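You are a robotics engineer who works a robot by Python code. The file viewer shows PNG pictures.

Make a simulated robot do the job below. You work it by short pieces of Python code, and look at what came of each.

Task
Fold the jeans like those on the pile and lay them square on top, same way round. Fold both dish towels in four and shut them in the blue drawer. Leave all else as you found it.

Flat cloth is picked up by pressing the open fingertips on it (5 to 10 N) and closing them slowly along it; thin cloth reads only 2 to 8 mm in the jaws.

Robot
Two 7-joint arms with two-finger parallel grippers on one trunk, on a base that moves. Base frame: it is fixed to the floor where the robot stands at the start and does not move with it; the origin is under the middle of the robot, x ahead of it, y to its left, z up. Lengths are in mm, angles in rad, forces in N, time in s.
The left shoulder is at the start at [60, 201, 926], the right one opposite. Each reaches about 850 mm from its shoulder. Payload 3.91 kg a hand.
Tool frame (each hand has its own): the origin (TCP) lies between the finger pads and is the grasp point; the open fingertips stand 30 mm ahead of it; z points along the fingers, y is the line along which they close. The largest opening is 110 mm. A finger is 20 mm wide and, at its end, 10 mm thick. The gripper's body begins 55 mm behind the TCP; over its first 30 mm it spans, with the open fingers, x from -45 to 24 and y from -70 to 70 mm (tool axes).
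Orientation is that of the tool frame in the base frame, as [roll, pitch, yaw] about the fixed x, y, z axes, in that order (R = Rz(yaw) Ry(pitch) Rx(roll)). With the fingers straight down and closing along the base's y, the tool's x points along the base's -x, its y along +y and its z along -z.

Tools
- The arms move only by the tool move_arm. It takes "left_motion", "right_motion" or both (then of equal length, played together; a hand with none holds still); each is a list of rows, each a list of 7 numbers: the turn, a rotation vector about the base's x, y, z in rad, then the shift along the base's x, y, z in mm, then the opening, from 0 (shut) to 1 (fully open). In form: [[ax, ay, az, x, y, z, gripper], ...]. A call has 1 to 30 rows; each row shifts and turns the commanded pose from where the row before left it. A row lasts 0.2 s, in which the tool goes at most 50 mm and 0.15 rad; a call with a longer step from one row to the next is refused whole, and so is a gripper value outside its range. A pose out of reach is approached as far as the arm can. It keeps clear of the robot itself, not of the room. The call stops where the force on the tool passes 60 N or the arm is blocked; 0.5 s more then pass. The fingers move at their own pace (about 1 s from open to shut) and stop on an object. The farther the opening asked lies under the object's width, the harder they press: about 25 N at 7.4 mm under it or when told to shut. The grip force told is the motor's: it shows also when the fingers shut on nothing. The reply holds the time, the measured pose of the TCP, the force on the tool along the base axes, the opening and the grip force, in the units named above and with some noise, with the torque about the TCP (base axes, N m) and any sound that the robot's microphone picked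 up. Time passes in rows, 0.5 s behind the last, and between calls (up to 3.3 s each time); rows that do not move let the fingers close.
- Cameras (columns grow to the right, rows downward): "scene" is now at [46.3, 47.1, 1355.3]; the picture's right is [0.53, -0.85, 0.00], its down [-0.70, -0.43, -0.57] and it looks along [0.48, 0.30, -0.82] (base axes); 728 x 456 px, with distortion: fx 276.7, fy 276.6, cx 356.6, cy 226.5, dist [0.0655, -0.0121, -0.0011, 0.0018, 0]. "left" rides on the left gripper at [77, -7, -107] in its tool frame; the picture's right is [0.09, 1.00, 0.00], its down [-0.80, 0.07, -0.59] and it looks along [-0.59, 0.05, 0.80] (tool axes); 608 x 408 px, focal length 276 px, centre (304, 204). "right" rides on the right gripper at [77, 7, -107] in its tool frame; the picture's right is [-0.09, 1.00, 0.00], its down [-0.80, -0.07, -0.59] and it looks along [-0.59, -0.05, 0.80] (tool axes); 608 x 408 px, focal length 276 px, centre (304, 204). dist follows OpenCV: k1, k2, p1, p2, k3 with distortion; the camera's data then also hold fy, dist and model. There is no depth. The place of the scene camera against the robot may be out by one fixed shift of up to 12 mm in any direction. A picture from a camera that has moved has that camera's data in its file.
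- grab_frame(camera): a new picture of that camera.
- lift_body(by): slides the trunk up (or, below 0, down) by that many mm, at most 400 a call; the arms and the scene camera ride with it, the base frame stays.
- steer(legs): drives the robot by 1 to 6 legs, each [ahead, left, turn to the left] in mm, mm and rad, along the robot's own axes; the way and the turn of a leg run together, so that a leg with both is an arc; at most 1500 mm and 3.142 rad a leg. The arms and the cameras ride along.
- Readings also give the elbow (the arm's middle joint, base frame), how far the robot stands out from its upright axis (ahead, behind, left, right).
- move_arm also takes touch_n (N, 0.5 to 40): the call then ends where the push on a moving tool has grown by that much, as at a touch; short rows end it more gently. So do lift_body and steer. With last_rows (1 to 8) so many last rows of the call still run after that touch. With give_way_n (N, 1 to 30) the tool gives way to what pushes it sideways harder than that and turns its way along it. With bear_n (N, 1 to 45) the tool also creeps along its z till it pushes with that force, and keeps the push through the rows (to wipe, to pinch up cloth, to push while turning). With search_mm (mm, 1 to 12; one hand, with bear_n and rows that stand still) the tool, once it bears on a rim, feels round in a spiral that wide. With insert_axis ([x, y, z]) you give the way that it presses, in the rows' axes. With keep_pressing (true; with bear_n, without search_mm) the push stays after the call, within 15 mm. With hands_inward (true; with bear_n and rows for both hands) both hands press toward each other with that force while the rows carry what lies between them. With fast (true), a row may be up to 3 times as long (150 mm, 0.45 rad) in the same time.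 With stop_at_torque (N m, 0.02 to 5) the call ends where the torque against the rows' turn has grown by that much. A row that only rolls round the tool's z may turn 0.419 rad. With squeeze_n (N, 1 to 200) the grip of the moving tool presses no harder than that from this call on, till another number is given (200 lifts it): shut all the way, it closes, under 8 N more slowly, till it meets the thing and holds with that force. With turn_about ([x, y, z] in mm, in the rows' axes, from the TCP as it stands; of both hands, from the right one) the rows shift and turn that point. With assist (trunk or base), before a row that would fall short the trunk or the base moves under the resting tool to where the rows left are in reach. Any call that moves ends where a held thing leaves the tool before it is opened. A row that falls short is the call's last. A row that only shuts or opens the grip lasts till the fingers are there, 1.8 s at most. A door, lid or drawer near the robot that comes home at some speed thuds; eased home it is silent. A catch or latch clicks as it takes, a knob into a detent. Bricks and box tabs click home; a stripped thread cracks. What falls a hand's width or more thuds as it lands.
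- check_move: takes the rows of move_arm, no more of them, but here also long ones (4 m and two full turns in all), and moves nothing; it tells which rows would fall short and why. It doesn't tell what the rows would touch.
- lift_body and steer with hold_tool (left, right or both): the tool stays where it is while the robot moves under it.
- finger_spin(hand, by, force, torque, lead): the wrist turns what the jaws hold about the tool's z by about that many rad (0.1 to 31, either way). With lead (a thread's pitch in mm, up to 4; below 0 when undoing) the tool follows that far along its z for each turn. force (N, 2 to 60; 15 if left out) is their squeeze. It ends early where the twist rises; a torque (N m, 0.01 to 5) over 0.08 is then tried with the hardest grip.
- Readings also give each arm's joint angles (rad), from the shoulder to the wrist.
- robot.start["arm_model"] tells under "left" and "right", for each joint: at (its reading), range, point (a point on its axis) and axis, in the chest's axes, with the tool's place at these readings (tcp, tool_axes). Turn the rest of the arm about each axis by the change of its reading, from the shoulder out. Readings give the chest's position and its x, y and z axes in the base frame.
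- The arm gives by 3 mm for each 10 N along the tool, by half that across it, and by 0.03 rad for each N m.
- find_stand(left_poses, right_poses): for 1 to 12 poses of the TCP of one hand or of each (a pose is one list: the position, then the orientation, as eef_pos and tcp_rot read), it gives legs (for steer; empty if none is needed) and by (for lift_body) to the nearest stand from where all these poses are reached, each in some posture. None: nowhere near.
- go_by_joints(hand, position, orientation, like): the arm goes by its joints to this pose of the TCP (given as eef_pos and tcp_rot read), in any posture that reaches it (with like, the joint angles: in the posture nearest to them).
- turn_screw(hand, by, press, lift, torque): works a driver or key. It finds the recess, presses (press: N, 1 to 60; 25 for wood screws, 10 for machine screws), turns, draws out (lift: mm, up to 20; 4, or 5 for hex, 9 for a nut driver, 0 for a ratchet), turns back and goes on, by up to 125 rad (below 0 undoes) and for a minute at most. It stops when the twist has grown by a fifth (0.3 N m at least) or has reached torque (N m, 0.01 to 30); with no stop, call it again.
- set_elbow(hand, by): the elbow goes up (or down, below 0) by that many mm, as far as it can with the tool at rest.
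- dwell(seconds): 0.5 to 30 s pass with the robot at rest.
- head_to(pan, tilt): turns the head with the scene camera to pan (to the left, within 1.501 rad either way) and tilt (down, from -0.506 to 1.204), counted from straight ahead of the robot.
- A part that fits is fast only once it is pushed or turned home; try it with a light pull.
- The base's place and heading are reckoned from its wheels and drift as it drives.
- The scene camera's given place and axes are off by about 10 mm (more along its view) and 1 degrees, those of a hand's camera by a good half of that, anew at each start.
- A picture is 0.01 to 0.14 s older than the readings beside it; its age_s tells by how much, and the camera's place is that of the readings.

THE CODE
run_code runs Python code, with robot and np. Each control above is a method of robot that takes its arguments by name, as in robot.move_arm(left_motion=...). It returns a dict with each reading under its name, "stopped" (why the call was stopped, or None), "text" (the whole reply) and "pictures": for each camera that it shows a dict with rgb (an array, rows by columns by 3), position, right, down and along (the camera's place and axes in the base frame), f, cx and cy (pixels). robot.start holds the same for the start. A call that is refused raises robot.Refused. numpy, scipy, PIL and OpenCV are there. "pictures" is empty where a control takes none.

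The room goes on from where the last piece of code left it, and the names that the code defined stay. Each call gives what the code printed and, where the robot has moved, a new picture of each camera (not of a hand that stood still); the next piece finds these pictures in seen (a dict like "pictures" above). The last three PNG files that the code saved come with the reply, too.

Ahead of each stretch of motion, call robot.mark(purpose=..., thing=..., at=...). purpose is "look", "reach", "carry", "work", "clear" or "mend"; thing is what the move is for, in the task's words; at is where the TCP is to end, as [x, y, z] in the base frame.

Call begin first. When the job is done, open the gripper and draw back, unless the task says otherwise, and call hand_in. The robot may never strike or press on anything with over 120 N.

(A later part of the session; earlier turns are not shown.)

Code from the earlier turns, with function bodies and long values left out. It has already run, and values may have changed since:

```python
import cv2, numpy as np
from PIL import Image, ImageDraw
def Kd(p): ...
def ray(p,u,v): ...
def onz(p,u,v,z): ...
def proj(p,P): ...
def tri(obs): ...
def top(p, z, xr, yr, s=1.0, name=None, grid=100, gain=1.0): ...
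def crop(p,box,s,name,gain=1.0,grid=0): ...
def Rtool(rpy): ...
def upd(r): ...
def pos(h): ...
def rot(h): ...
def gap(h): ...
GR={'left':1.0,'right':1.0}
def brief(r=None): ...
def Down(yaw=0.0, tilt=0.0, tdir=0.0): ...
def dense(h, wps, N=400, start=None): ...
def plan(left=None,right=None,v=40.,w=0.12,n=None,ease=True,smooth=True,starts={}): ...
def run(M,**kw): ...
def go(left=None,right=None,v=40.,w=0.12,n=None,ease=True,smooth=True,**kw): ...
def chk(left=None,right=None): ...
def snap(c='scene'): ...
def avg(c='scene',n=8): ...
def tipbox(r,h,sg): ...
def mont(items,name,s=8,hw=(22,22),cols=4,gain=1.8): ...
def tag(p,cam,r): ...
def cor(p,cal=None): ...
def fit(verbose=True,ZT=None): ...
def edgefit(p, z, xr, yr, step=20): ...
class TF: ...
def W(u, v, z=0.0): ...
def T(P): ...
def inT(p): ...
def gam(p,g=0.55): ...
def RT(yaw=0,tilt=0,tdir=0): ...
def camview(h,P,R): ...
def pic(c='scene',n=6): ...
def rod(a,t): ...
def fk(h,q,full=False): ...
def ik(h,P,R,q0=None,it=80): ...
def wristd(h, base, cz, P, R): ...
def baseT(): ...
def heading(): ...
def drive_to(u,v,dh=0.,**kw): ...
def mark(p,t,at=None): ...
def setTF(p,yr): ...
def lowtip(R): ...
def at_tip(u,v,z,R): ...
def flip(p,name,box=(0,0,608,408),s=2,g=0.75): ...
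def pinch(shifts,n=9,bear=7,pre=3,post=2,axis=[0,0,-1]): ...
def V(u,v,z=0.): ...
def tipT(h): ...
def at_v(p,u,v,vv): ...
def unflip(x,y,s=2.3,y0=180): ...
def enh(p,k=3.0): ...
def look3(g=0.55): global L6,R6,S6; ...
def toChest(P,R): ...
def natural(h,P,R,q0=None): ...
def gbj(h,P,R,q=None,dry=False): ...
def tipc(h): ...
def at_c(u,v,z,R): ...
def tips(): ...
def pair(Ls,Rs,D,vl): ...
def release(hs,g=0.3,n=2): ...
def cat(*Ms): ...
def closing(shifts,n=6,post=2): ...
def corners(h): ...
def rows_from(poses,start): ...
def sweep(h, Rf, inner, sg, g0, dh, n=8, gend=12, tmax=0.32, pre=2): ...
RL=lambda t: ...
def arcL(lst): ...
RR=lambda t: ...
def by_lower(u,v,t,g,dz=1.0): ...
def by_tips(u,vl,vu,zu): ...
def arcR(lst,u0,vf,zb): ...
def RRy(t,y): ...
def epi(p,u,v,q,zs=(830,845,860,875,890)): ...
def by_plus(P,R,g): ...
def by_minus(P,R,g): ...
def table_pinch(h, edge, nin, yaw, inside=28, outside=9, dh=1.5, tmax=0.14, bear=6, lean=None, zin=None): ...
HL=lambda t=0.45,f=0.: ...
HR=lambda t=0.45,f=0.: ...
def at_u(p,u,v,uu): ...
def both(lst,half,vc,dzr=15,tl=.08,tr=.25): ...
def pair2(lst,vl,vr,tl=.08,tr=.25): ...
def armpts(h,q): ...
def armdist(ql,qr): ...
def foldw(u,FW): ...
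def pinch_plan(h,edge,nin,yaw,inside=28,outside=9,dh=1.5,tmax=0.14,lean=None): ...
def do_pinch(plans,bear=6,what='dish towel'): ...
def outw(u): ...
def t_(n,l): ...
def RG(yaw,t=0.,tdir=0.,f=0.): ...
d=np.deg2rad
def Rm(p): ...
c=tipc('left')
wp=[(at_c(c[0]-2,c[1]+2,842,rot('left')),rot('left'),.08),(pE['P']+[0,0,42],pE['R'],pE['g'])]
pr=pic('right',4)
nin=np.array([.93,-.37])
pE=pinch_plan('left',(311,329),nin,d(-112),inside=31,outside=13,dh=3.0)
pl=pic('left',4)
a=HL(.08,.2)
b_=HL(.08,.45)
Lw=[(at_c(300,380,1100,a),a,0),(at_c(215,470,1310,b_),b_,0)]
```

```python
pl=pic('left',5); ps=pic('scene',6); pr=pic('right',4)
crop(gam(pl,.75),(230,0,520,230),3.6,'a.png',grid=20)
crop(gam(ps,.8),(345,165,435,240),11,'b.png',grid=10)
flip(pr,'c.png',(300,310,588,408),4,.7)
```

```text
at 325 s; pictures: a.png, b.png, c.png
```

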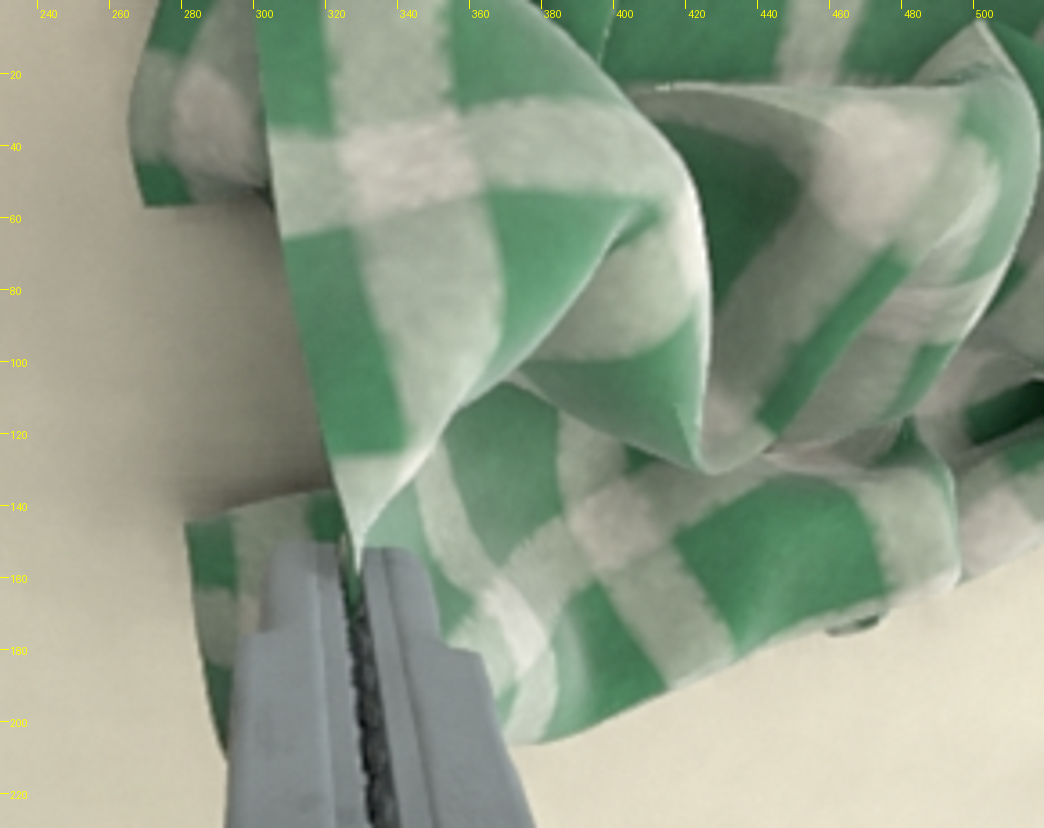

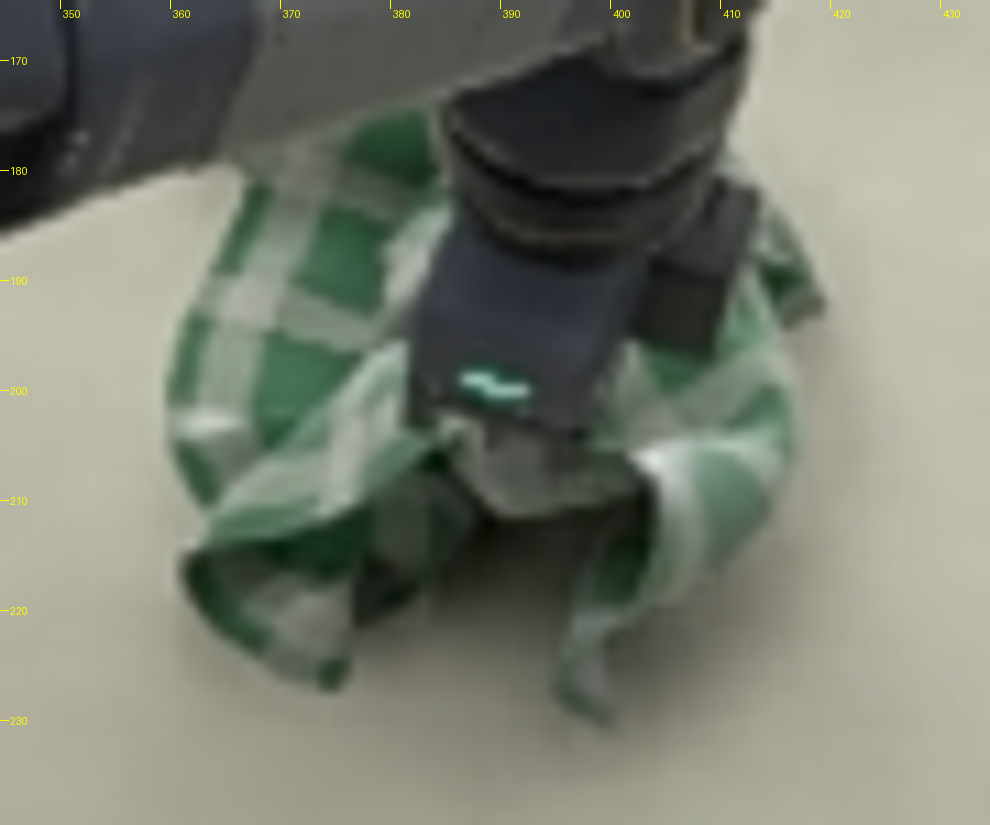

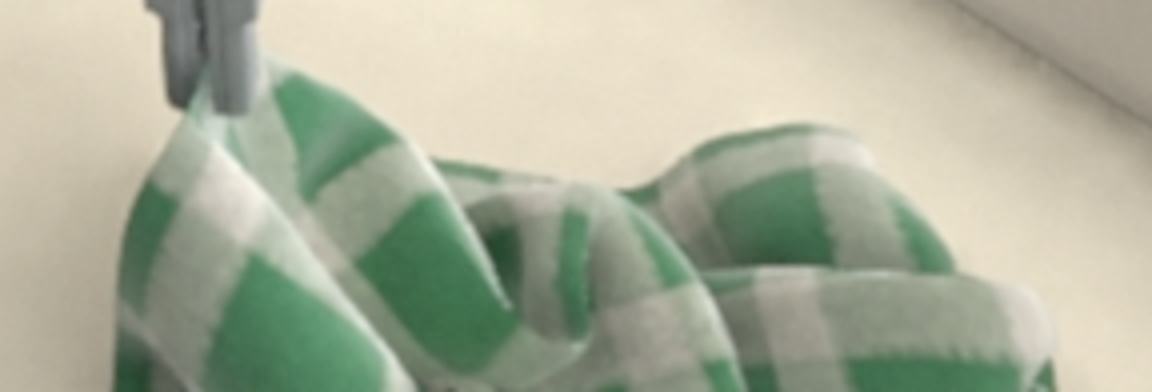

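```python
a=HL(.08,.15); b_=HL(.05,.3)
Lw=[(at_c(310,365,1070,a),a,0),(at_c(255,440,1235,b_),b_,0)]
chk(Lw)
mark('carry','green dish towel',Lw[-1][0])
go(left=Lw,v=32); tips()
pl=pic('left',3); ps=pic('scene',4); pr=pic('right',3)
flip(pr,'a.png',(150,80,450,408),3,.7)
crop(gam(ps,.8),(290,80,450,260),6,'b.png',grid=10)
```

```text
every row is in reach
left tip [ 255.112  439.785 1235.901] gap 1.9 g 18.0 F [-0.6, -0.5, -1.3]
right tip [ 269.828  189.951 1075.462] gap 47.4 g 0.2 F [-0.3, -0.1, -0.1]
at 329 s; pictures: scene, left, a.png, b.png
```

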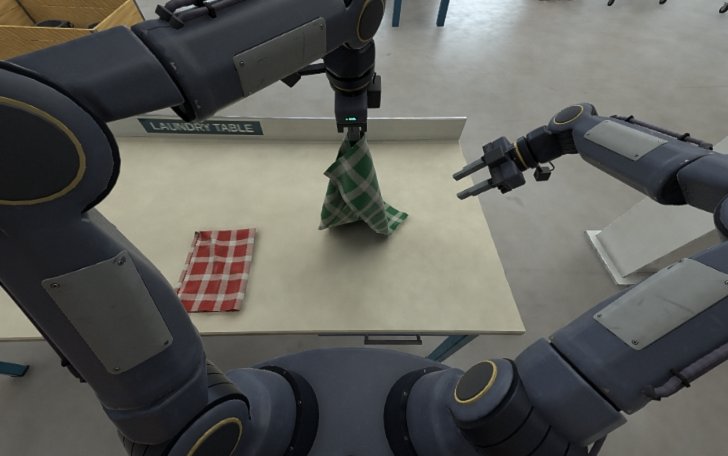

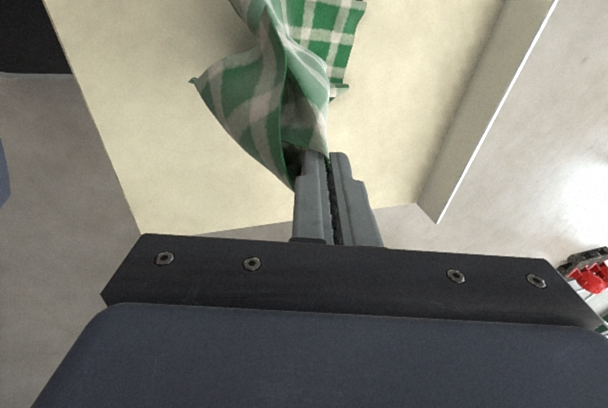

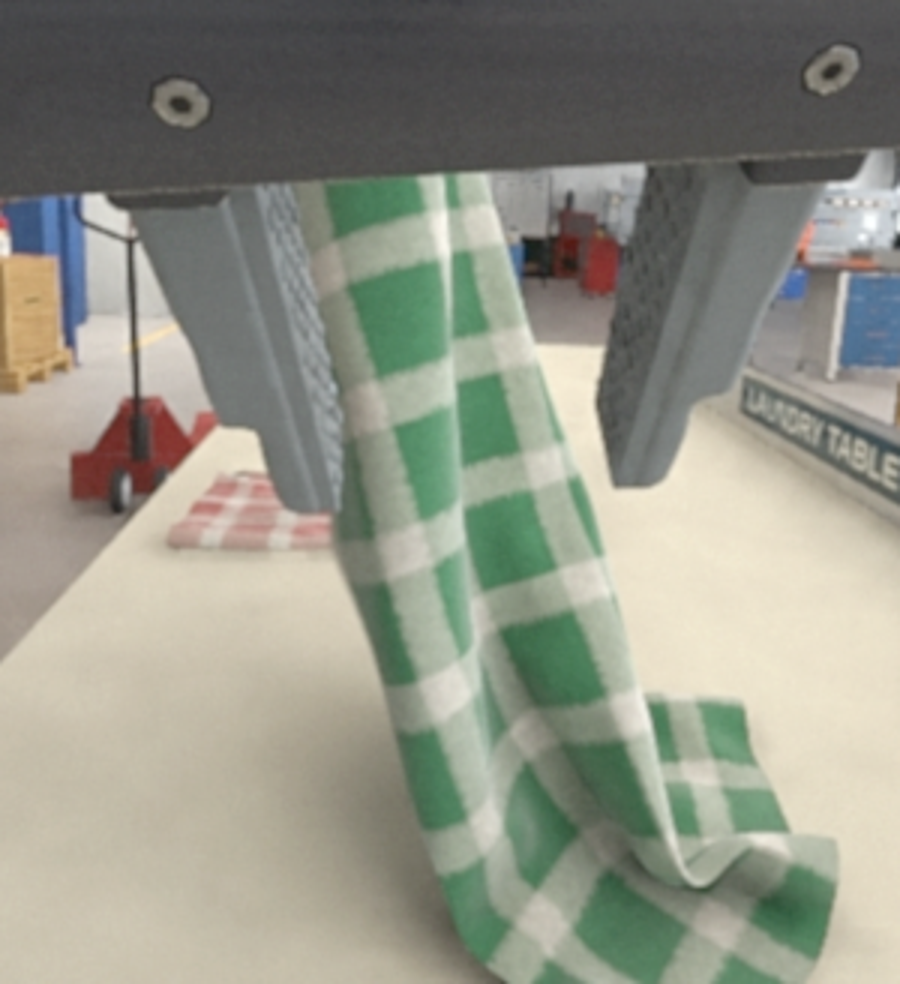

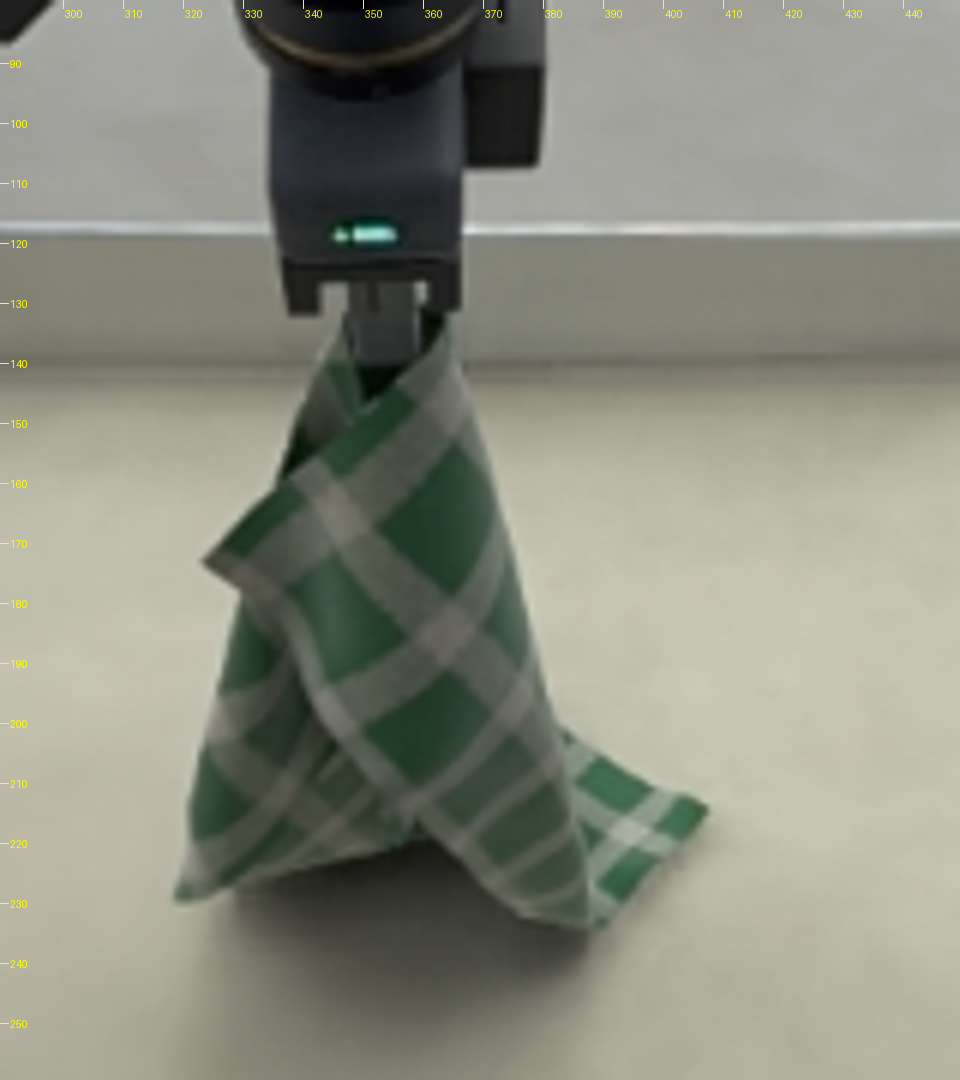

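```python
pl=pic('left',5); ps=pic('scene',6); pr=pic('right',3)
crop(gam(pl,.7),(170,0,390,210),4.6,'a.png',grid=10)
crop(gam(ps,.6),(305,125,385,240),9,'b.png',grid=10)
crop(gam(pr,.7),(240,0,420,270),3.6,'c.png',grid=20)
S=inT(ps); PL=inT(pl); PR=inT(pr)
t_('c2',[(S,323.3,173),(PL,189,81)])
```

```text
c2 (array([ 184.265,  486.914, 1210.23 ]), [10.923949161733283, 10.923949161733237])
at 329 s; pictures: a.png, b.png, c.png
```

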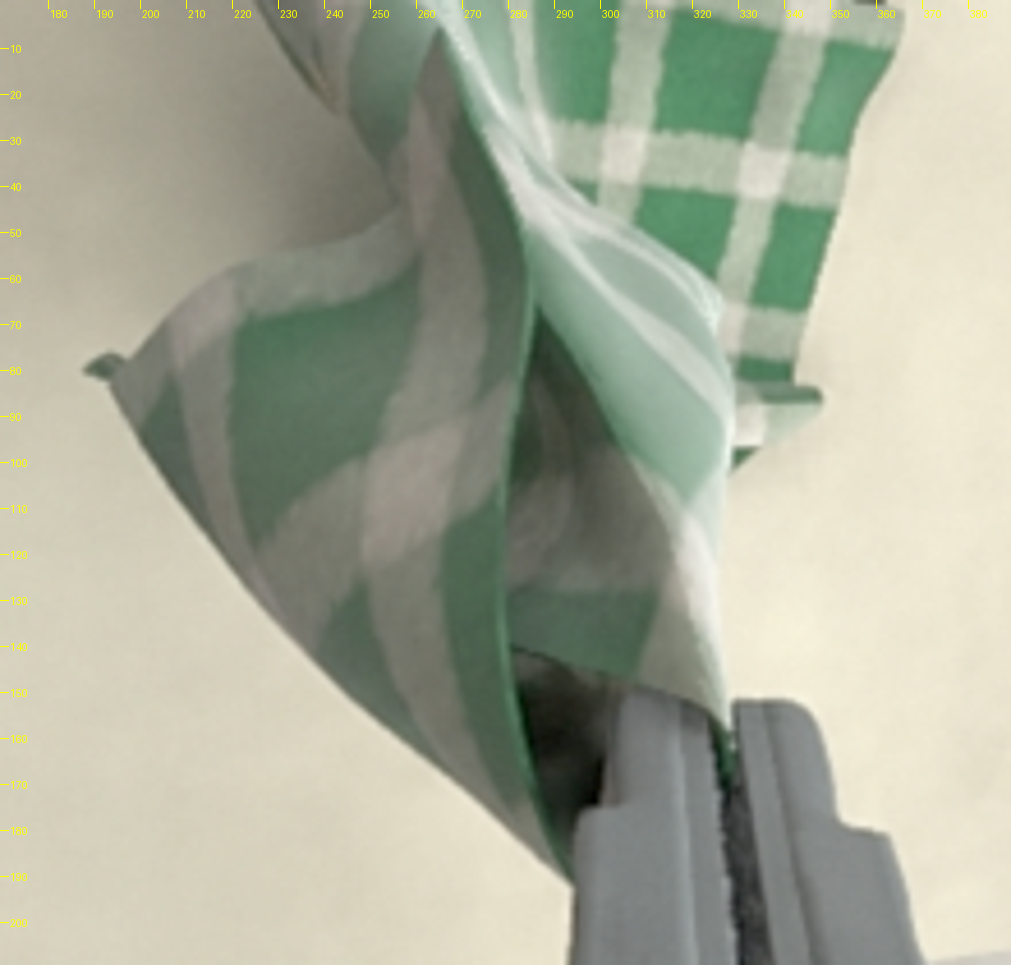

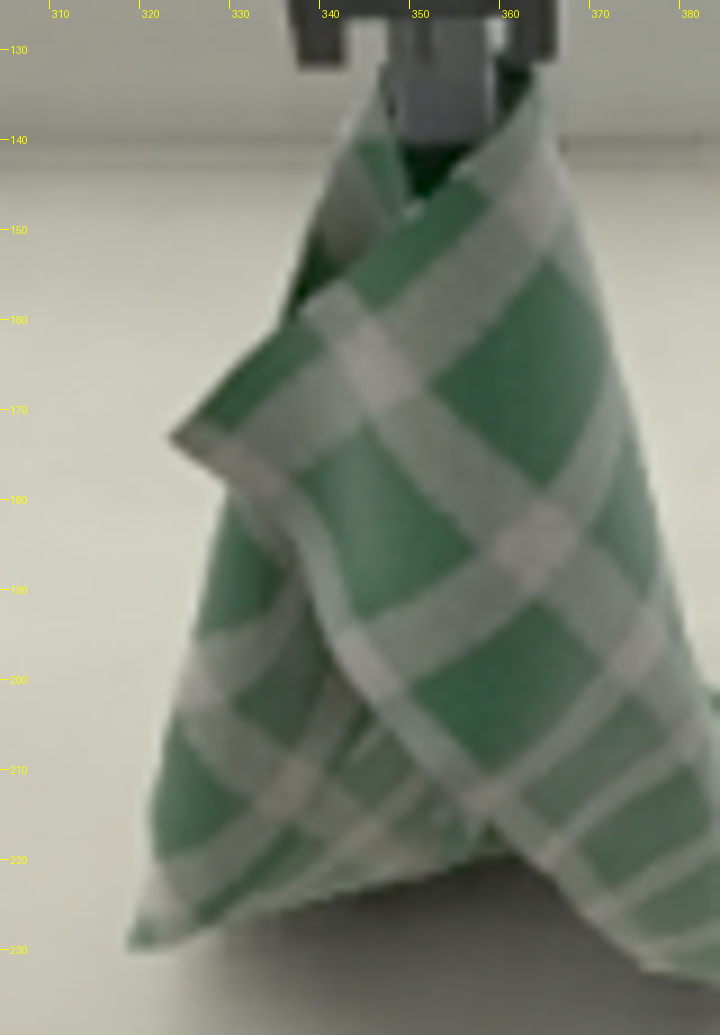

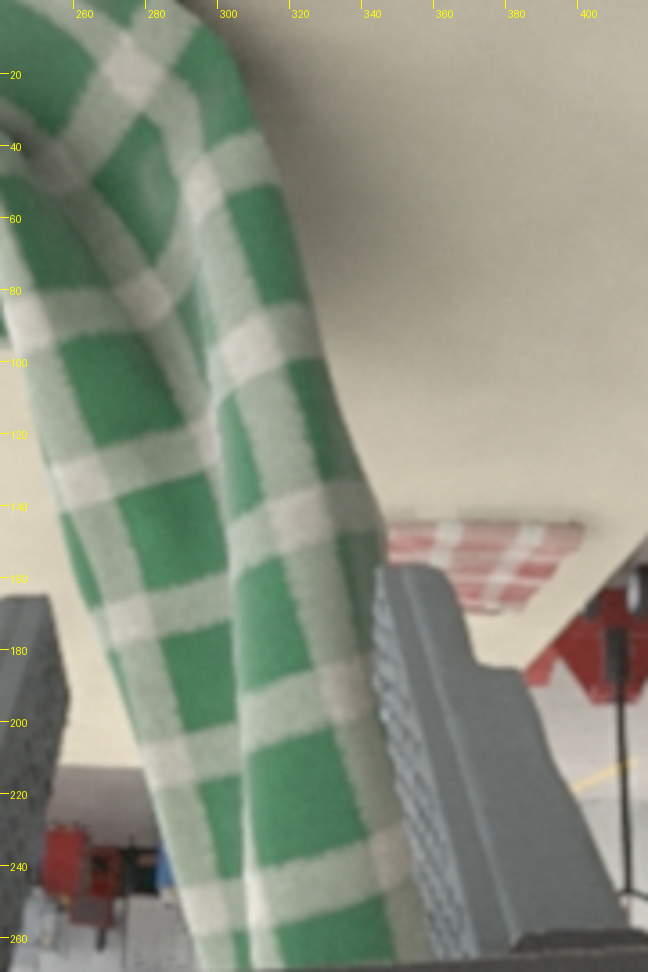

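```python
cs=corners('left'); print(cs)
print(proj(S,np.array(cs['+']+cs['-'])).round(1))
print(proj(PL,np.array(cs['+']+cs['-'])).round(1))
t_('tip light',[(S,323.3,173),(PL,193.5,82)])
t_('edge s7 start',[(S,325,171.5),(PL,200,93)])
t_('edge s6 end',[(S,338,159),(PL,226,127)])
t_('edge s6 start',[(S,342.5,155.5),(PL,238,141)])
t_('cross7',[(S,333,179),(PL,214,68)])
t_('cross7b',[(S,344.5,198),(PL,255,50)])
t_('B?',[(S,318.5,229.5),(PL,265,3)])
# epipolar lines in the left picture
I=crop(gam(pl,.7),(150,0,390,210),4.2,'a.png',grid=10); D=ImageDraw.Draw(I)
for (x,y),col in (((323.3,173),'red'),((340,157),'magenta'),((344.5,198),'blue'),((318.5,229.5),'yellow'),((327,200),'cyan')):
    r=ray(S,x,y); pts=np.array(S['position'])+np.outer(np.linspace(380,900,27),r); uv=proj(PL,pts)
    for k,(a,b) in enumerate(uv):
        X,Y=(a+.5-150)*4.2,(b+.5)*4.2; D.ellipse([X-2,Y-2,X+2,Y+2],fill=col)
        if k%3==0: D.text((X+3,Y),'%d'%pts[k][2],fill=col)
I.save('a.png')
```

```text
{'+': [array([ 255.9,  429.8, 1236.6]), array([ 256.2,  449.8, 1235.7]), array([ 265.4,  429.8, 1239.6]), array([ 265.7,  449.8, 1238.7])], '-': [array([ 254.1,  429.8, 1236.1]), array([ 254.3,  449.8, 1235.2]), array([ 244.5,  429.8, 1233.1]), array([ 244.8,  449.8, 1232.2])]}
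[[358.9 134. ]
 [348.6 134.3]
 [358.9 129.6]
 [348.6 129.9]
 [359.  134.9]
 [348.6 135.2]
 [359.  139.4]
 [348.6 139.7]]
[[325.3 178.4]
 [330.3 147.1]
 [342.1 179.8]
 [348.4 148.6]
 [322.2 178.3]
 [326.8 146.8]
 [305.2 176.9]
 [308.6 145.3]]
tip light (array([ 185.9  ,  486.661, 1209.103]), [11.47772051712268, 11.47772051712263])
edge s7 start (array([ 187.788,  482.99 , 1212.048]), [12.1056378100178, 12.105637810017875])
edge s6 end (array([ 200.446,  464.903, 1227.289]), [5.004850042798123, 5.0048500427981795])
edge s6 start (array([ 205.804,  457.616, 1230.355]), [3.919171559718873, 3.919171559718837])
cross7 (array([ 199.835,  477.684, 1174.72 ]), [4.179846869356723, 4.179846869356733])
cross7b (array([ 243.628,  462.559, 1063.581]), [0.36356774871344627, 0.3635677487134714])
B? (array([270.213, 516.572, 910.412]), [28.786433880215633, 28.78643388021577])
at 329 s; pictures: a.png
```

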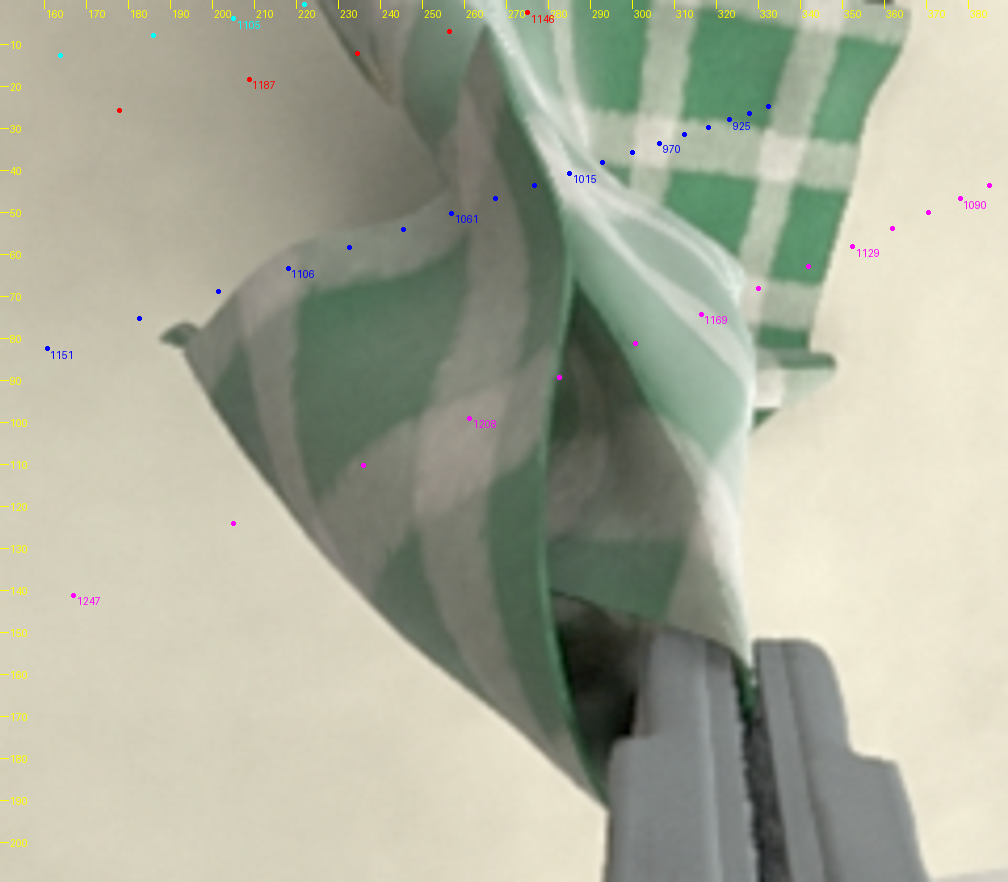

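```python
t_('c2',[(S,323.3,173),(PL,265,4)])
print('c3',onz(S,407.5,214.5,821))
top(inT(gam(pr,.75)),821,(240,520),(250,600),2.8,'a.png',20)
top(inT(gam(pl,.75)),821,(240,520),(250,600),2.8,'b.png',20)
top(inT(gam(ps,.75)),821,(240,520),(250,600),2.8,'c.png',20)
```

```text
c2 (array([ 235.924,  505.164, 1153.684]), [0.22201560838282836, 0.222015608383035])
c3 [378.887 255.183 821.   ]
at 329 s; pictures: a.png, b.png, c.png
```

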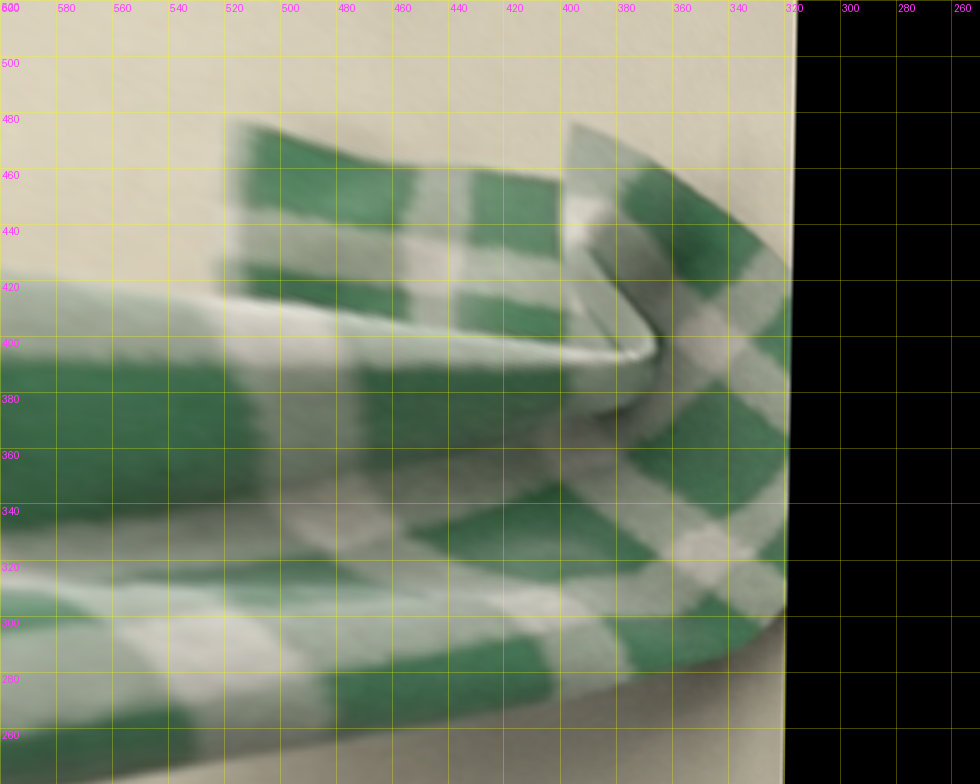

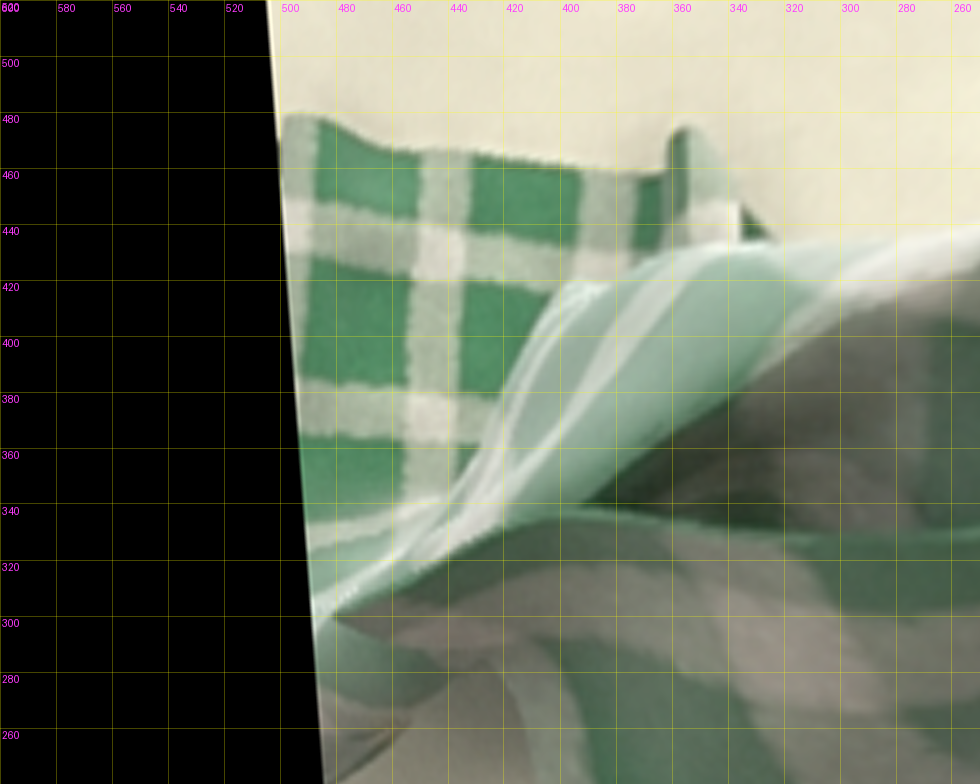

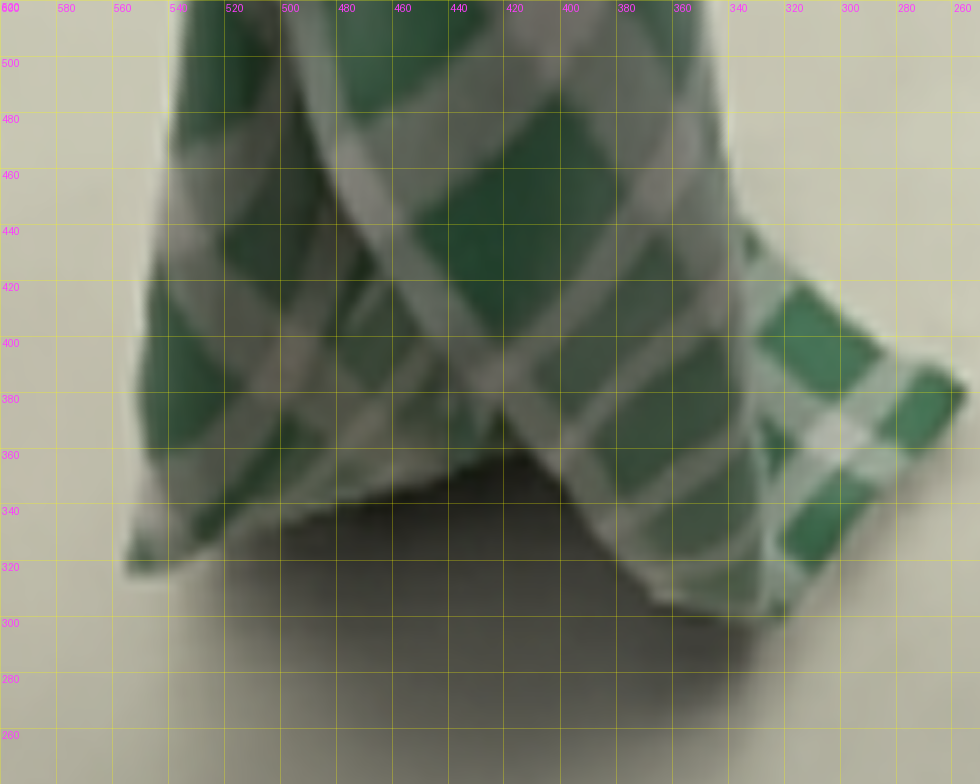

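```python
a=HL(.05,.28); b_=HL(.05,.22)
Lw=[(at_c(190,442,1228,a),a,0),(at_c(125,452,1200,b_),b_,0)]
c_=HL(.1,.12); d_=HL(.2,.05)
Lw2=[(at_c(112,545,1040,c_),c_,0),(at_c(115,645,880,d_),d_,0)]
chk(Lw+Lw2)
mark('work','green dish towel',Lw[-1][0])
go(left=Lw,v=24); tips()
ps=pic('scene',4); pr=pic('right',3); pl=pic('left',3)
top(inT(gam(pr,.75)),821,(100,460),(200,620),2.4,'a.png',20)
top(inT(gam(pl,.75)),821,(100,460),(200,620),2.4,'b.png',20)
top(inT(gam(ps,.75)),821,(100,460),(200,620),2.4,'c.png',20)
```

```text
every row is in reach
left tip [ 124.162  452.502 1199.882] gap 1.9 g 18.0 F [-0.4, -0.3, -0.9]
right tip [ 269.723  190.046 1075.462] gap 47.4 g 0.2 F [-0.3, -0.2, 0.1]
at 332 s; pictures: scene, left, a.png, b.png, c.png
```

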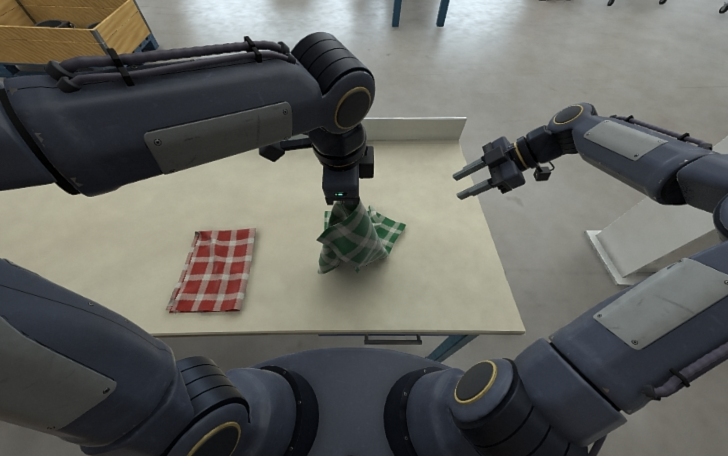

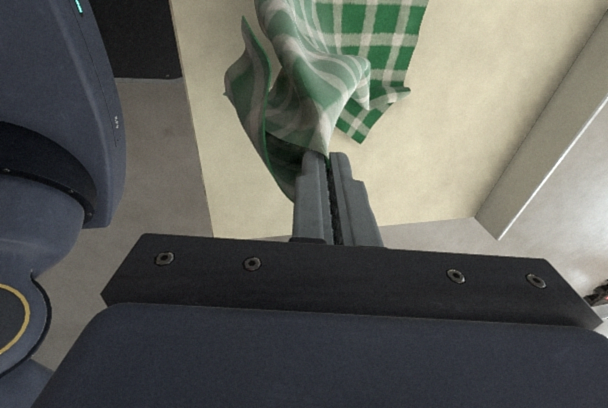

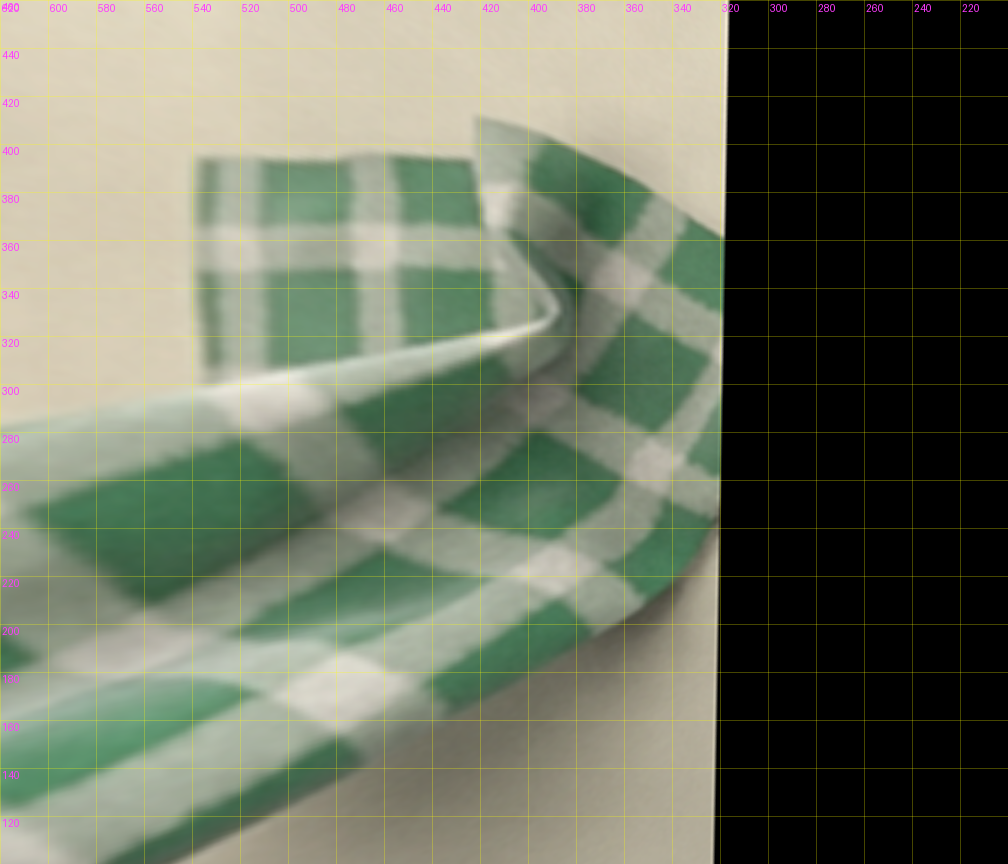

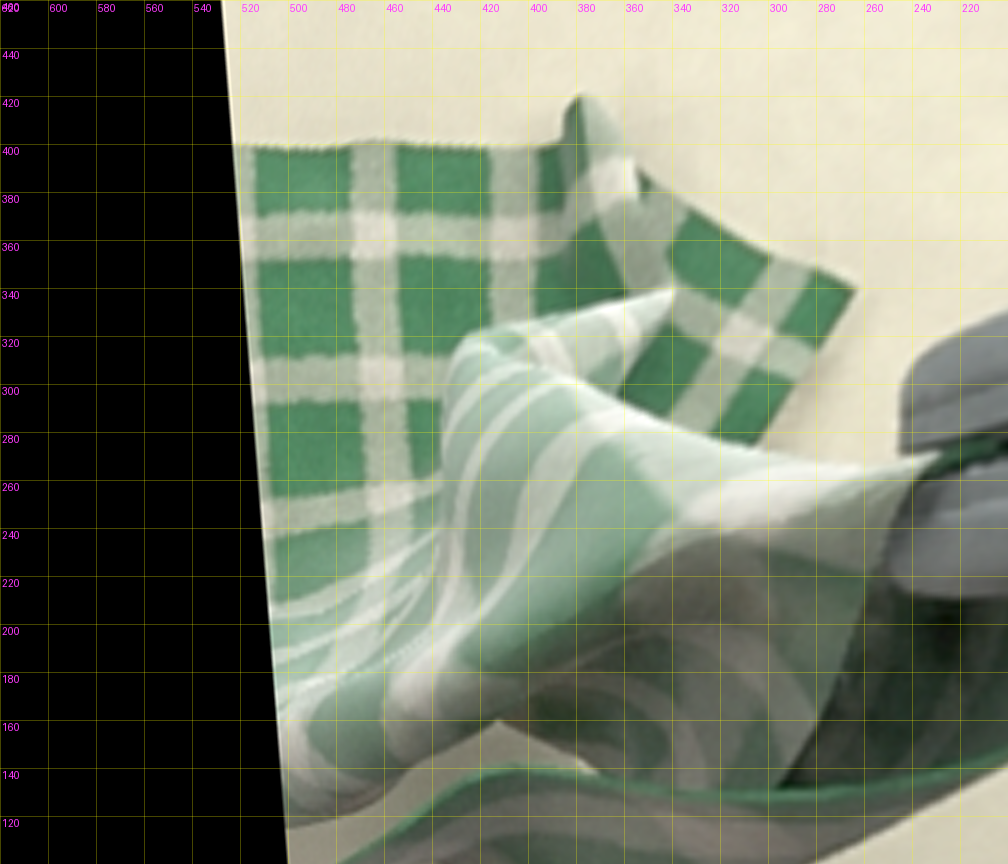

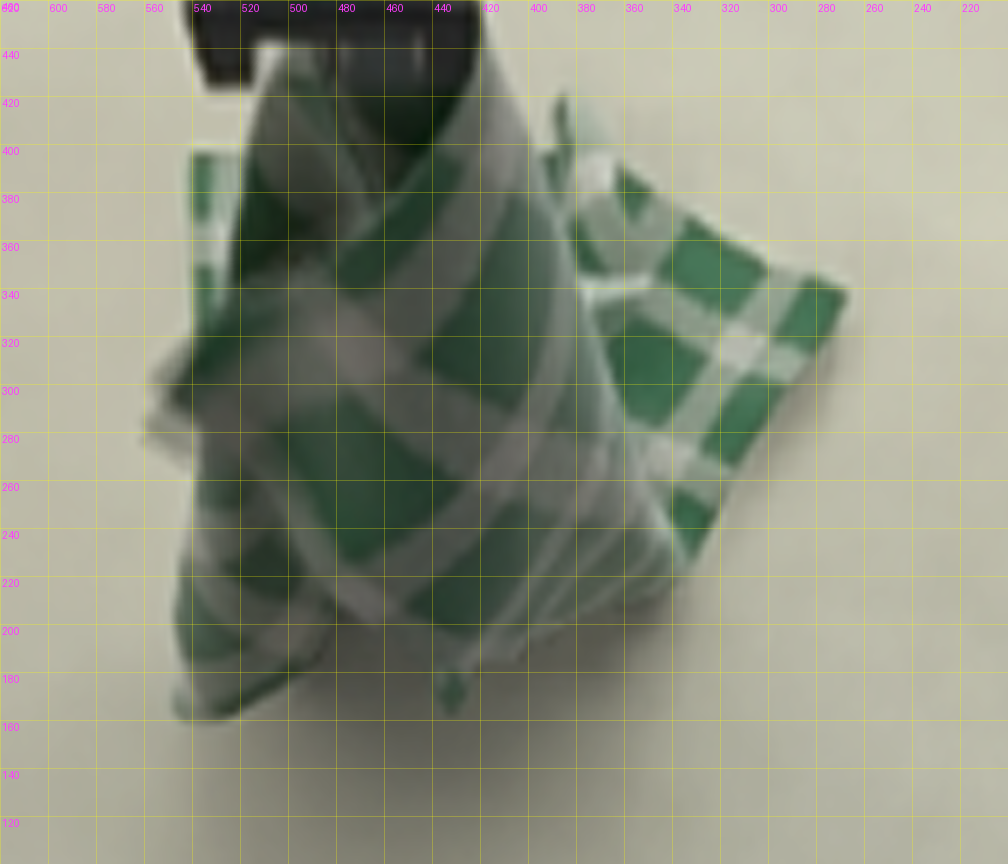

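```python
p4=pinch_plan('left',(397,521),(-1,0),d(-90),inside=28,outside=10,dh=1.6)
p3=pinch_plan('right',(348,283),(-.89,.46),d(63),inside=28,outside=10,dh=1.6)
c_=HL(.1,.12); d_=HL(.2,.05)
Lw2=[(at_c(100,520,1075,c_),c_,0),(at_c(110,630,885,d_),d_,0)]
rm=HR(.45,.05)
Rw2=[(at_c(290,200,1020,rm),rm,.4),(p3['P']+[0,-20,110],RG(d(70),.1,d(90)),p3['g'])]
chk(Lw2+[(p4['P']+[0,0,45],p4['R'],p4['g']),(p4['P'],RG(d(-90),.14,np.pi),p4['g'])],Rw2+[(p3['P']+[0,0,45],p3['R'],p3['g']),(p3['P'],p3['R'],p3['g'])])
```

```text
every row is in reach
at 332 s; pictures: scene
```

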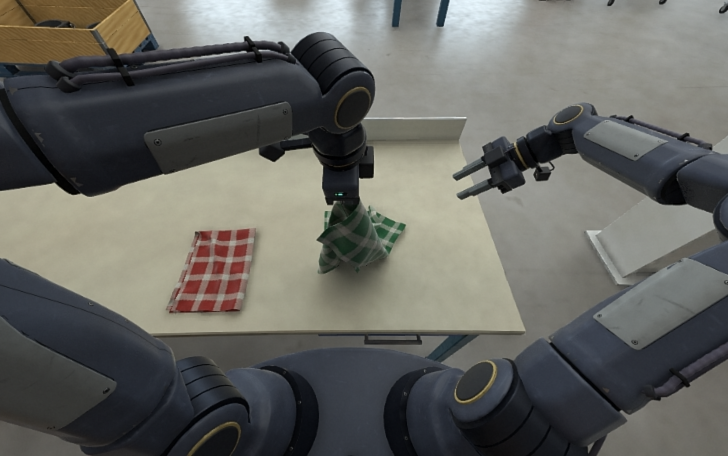

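```python
mark('work','green dish towel',Lw2[-1][0])
go(left=Lw2,right=Rw2,v=34); tips()
ps=pic('scene',3)
top(inT(gam(ps,.75)),825,(0,460),(200,800),1.7,'c.png',50)
```

```text
left tip [110.854 629.617 884.645] gap 1.9 g 18.5 F [-0.6, -0.1, -0.6]
right tip [342.392 269.418 931.342] gap 38.2 g 0.1 F [-0.1, 0.2, 0.3]
at 336 s; pictures: scene, right, left, c.png
```

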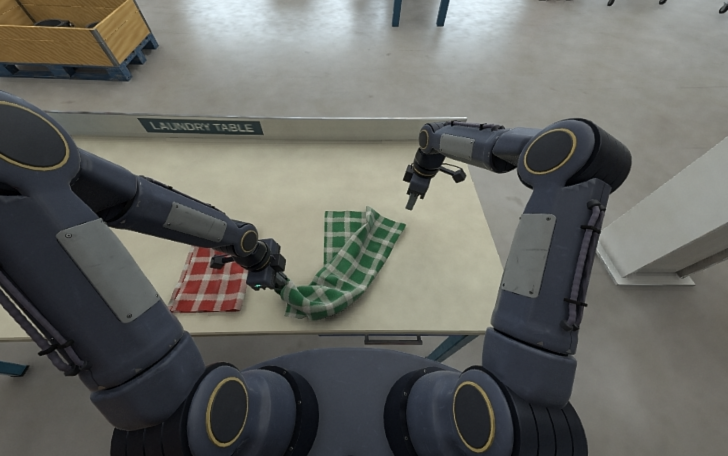

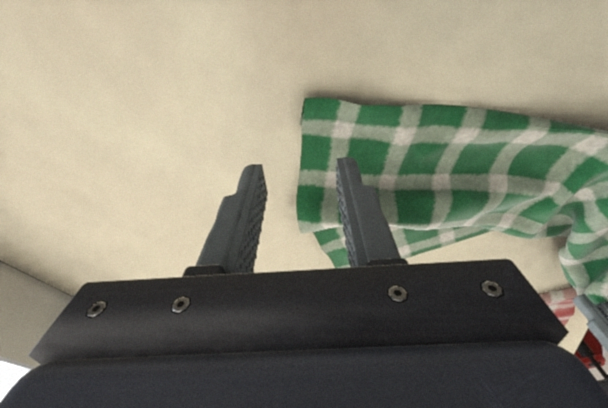

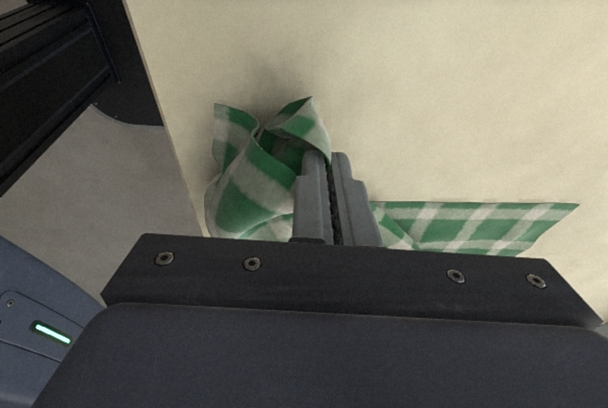

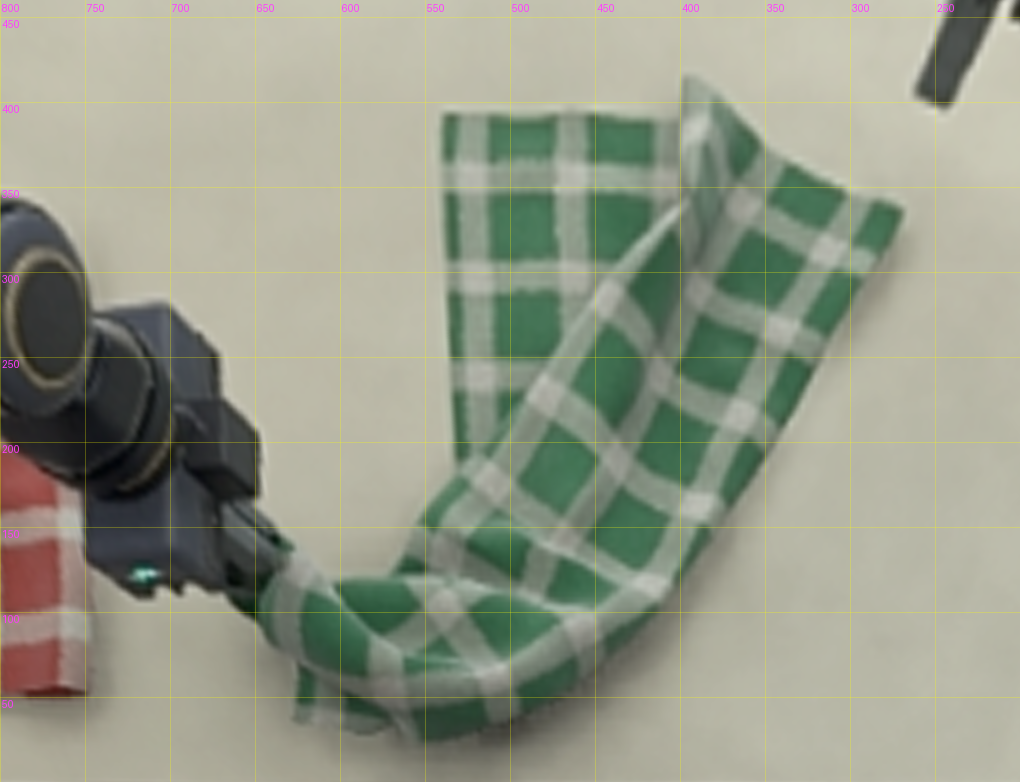

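```python
pr=pic('right',3); PR=inT(pr); S=inT(ps)
print([onz(PR,x,y,821).round(1) for x,y in ((304,98),(301,130),(299,170),(335,98))], onz(S,405.5,223.5,821),onz(S,325,211,821))
mark('reach','green dish towel',p4['P']+[0,0,40])
M1=release(['left'],.3,3); M1['right_motion']=[[0,0,0,0,0,0,GR['right']]]*3
e=HL(.15,.02)
Lw=[(at_c(118,636,935,e),e,.33),(at_c(270,570,935,HL(.05,0)),HL(.05,0),.34),(p4['P']+[0,0,40],p4['R'],p4['g'])]
Rw=[(pos('right')*.8+.2*(p3['P']+[0,0,40]),None,p3['g']),(pos('right')*.4+.6*(p3['P']+[0,0,40]),p3['R'],p3['g']),(p3['P']+[0,0,40],p3['R'],p3['g'])]
chk(Lw,Rw)
M2=plan(left=Lw,right=Rw,v=38)
run(cat(M1,M2)); GR['left']=p4['g']; GR['right']=p3['g']; tips()
pl=pic('left',3); pr=pic('right',3)
def overlay(p,pp,name,box=(200,20,440,240),s=4,dz=0):
    Q=inT(p); I=crop(gam(p,.75),box,s,name); D=ImageDraw.Draw(I)
    for sg in (1,-1):
        pts=[T(pp['P']+pp['R'].apply([x,sg*(pp['g']*55+y),30]))+[0,0,dz] for x,y in ((-10,0),(10,0),(10,10),(-10,10),(-10,0))]
        uv=proj(Q,np.array(pts)); D.line([((a+.5-box[0])*s,(b+.5-box[1])*s) for a,b in uv],fill=(255,0,255),width=2)
    I.save(name)
overlay(pl,p4,'a.png',s=3); overlay(pr,p3,'b.png',s=3)
```

```text
[array([334.9, 270.3, 821. ]), array([349.4, 295.6, 821. ]), array([369.8, 334.6, 821. ]), array([311.1, 281.6, 821. ])] [341.145 267.014 821.   ] [394.73  539.556 821.   ]
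every row is in reach
left tip [387.803 520.119 860.225] gap 35.8 g 0.1 F [-0.7, -0.4, -0.7]
right tip [340.433 287.577 860.616] gap 38.2 g 0.0 F [-0.4, 0.3, 0.3]
at 340 s; pictures: scene, right, left, a.png, b.png
```

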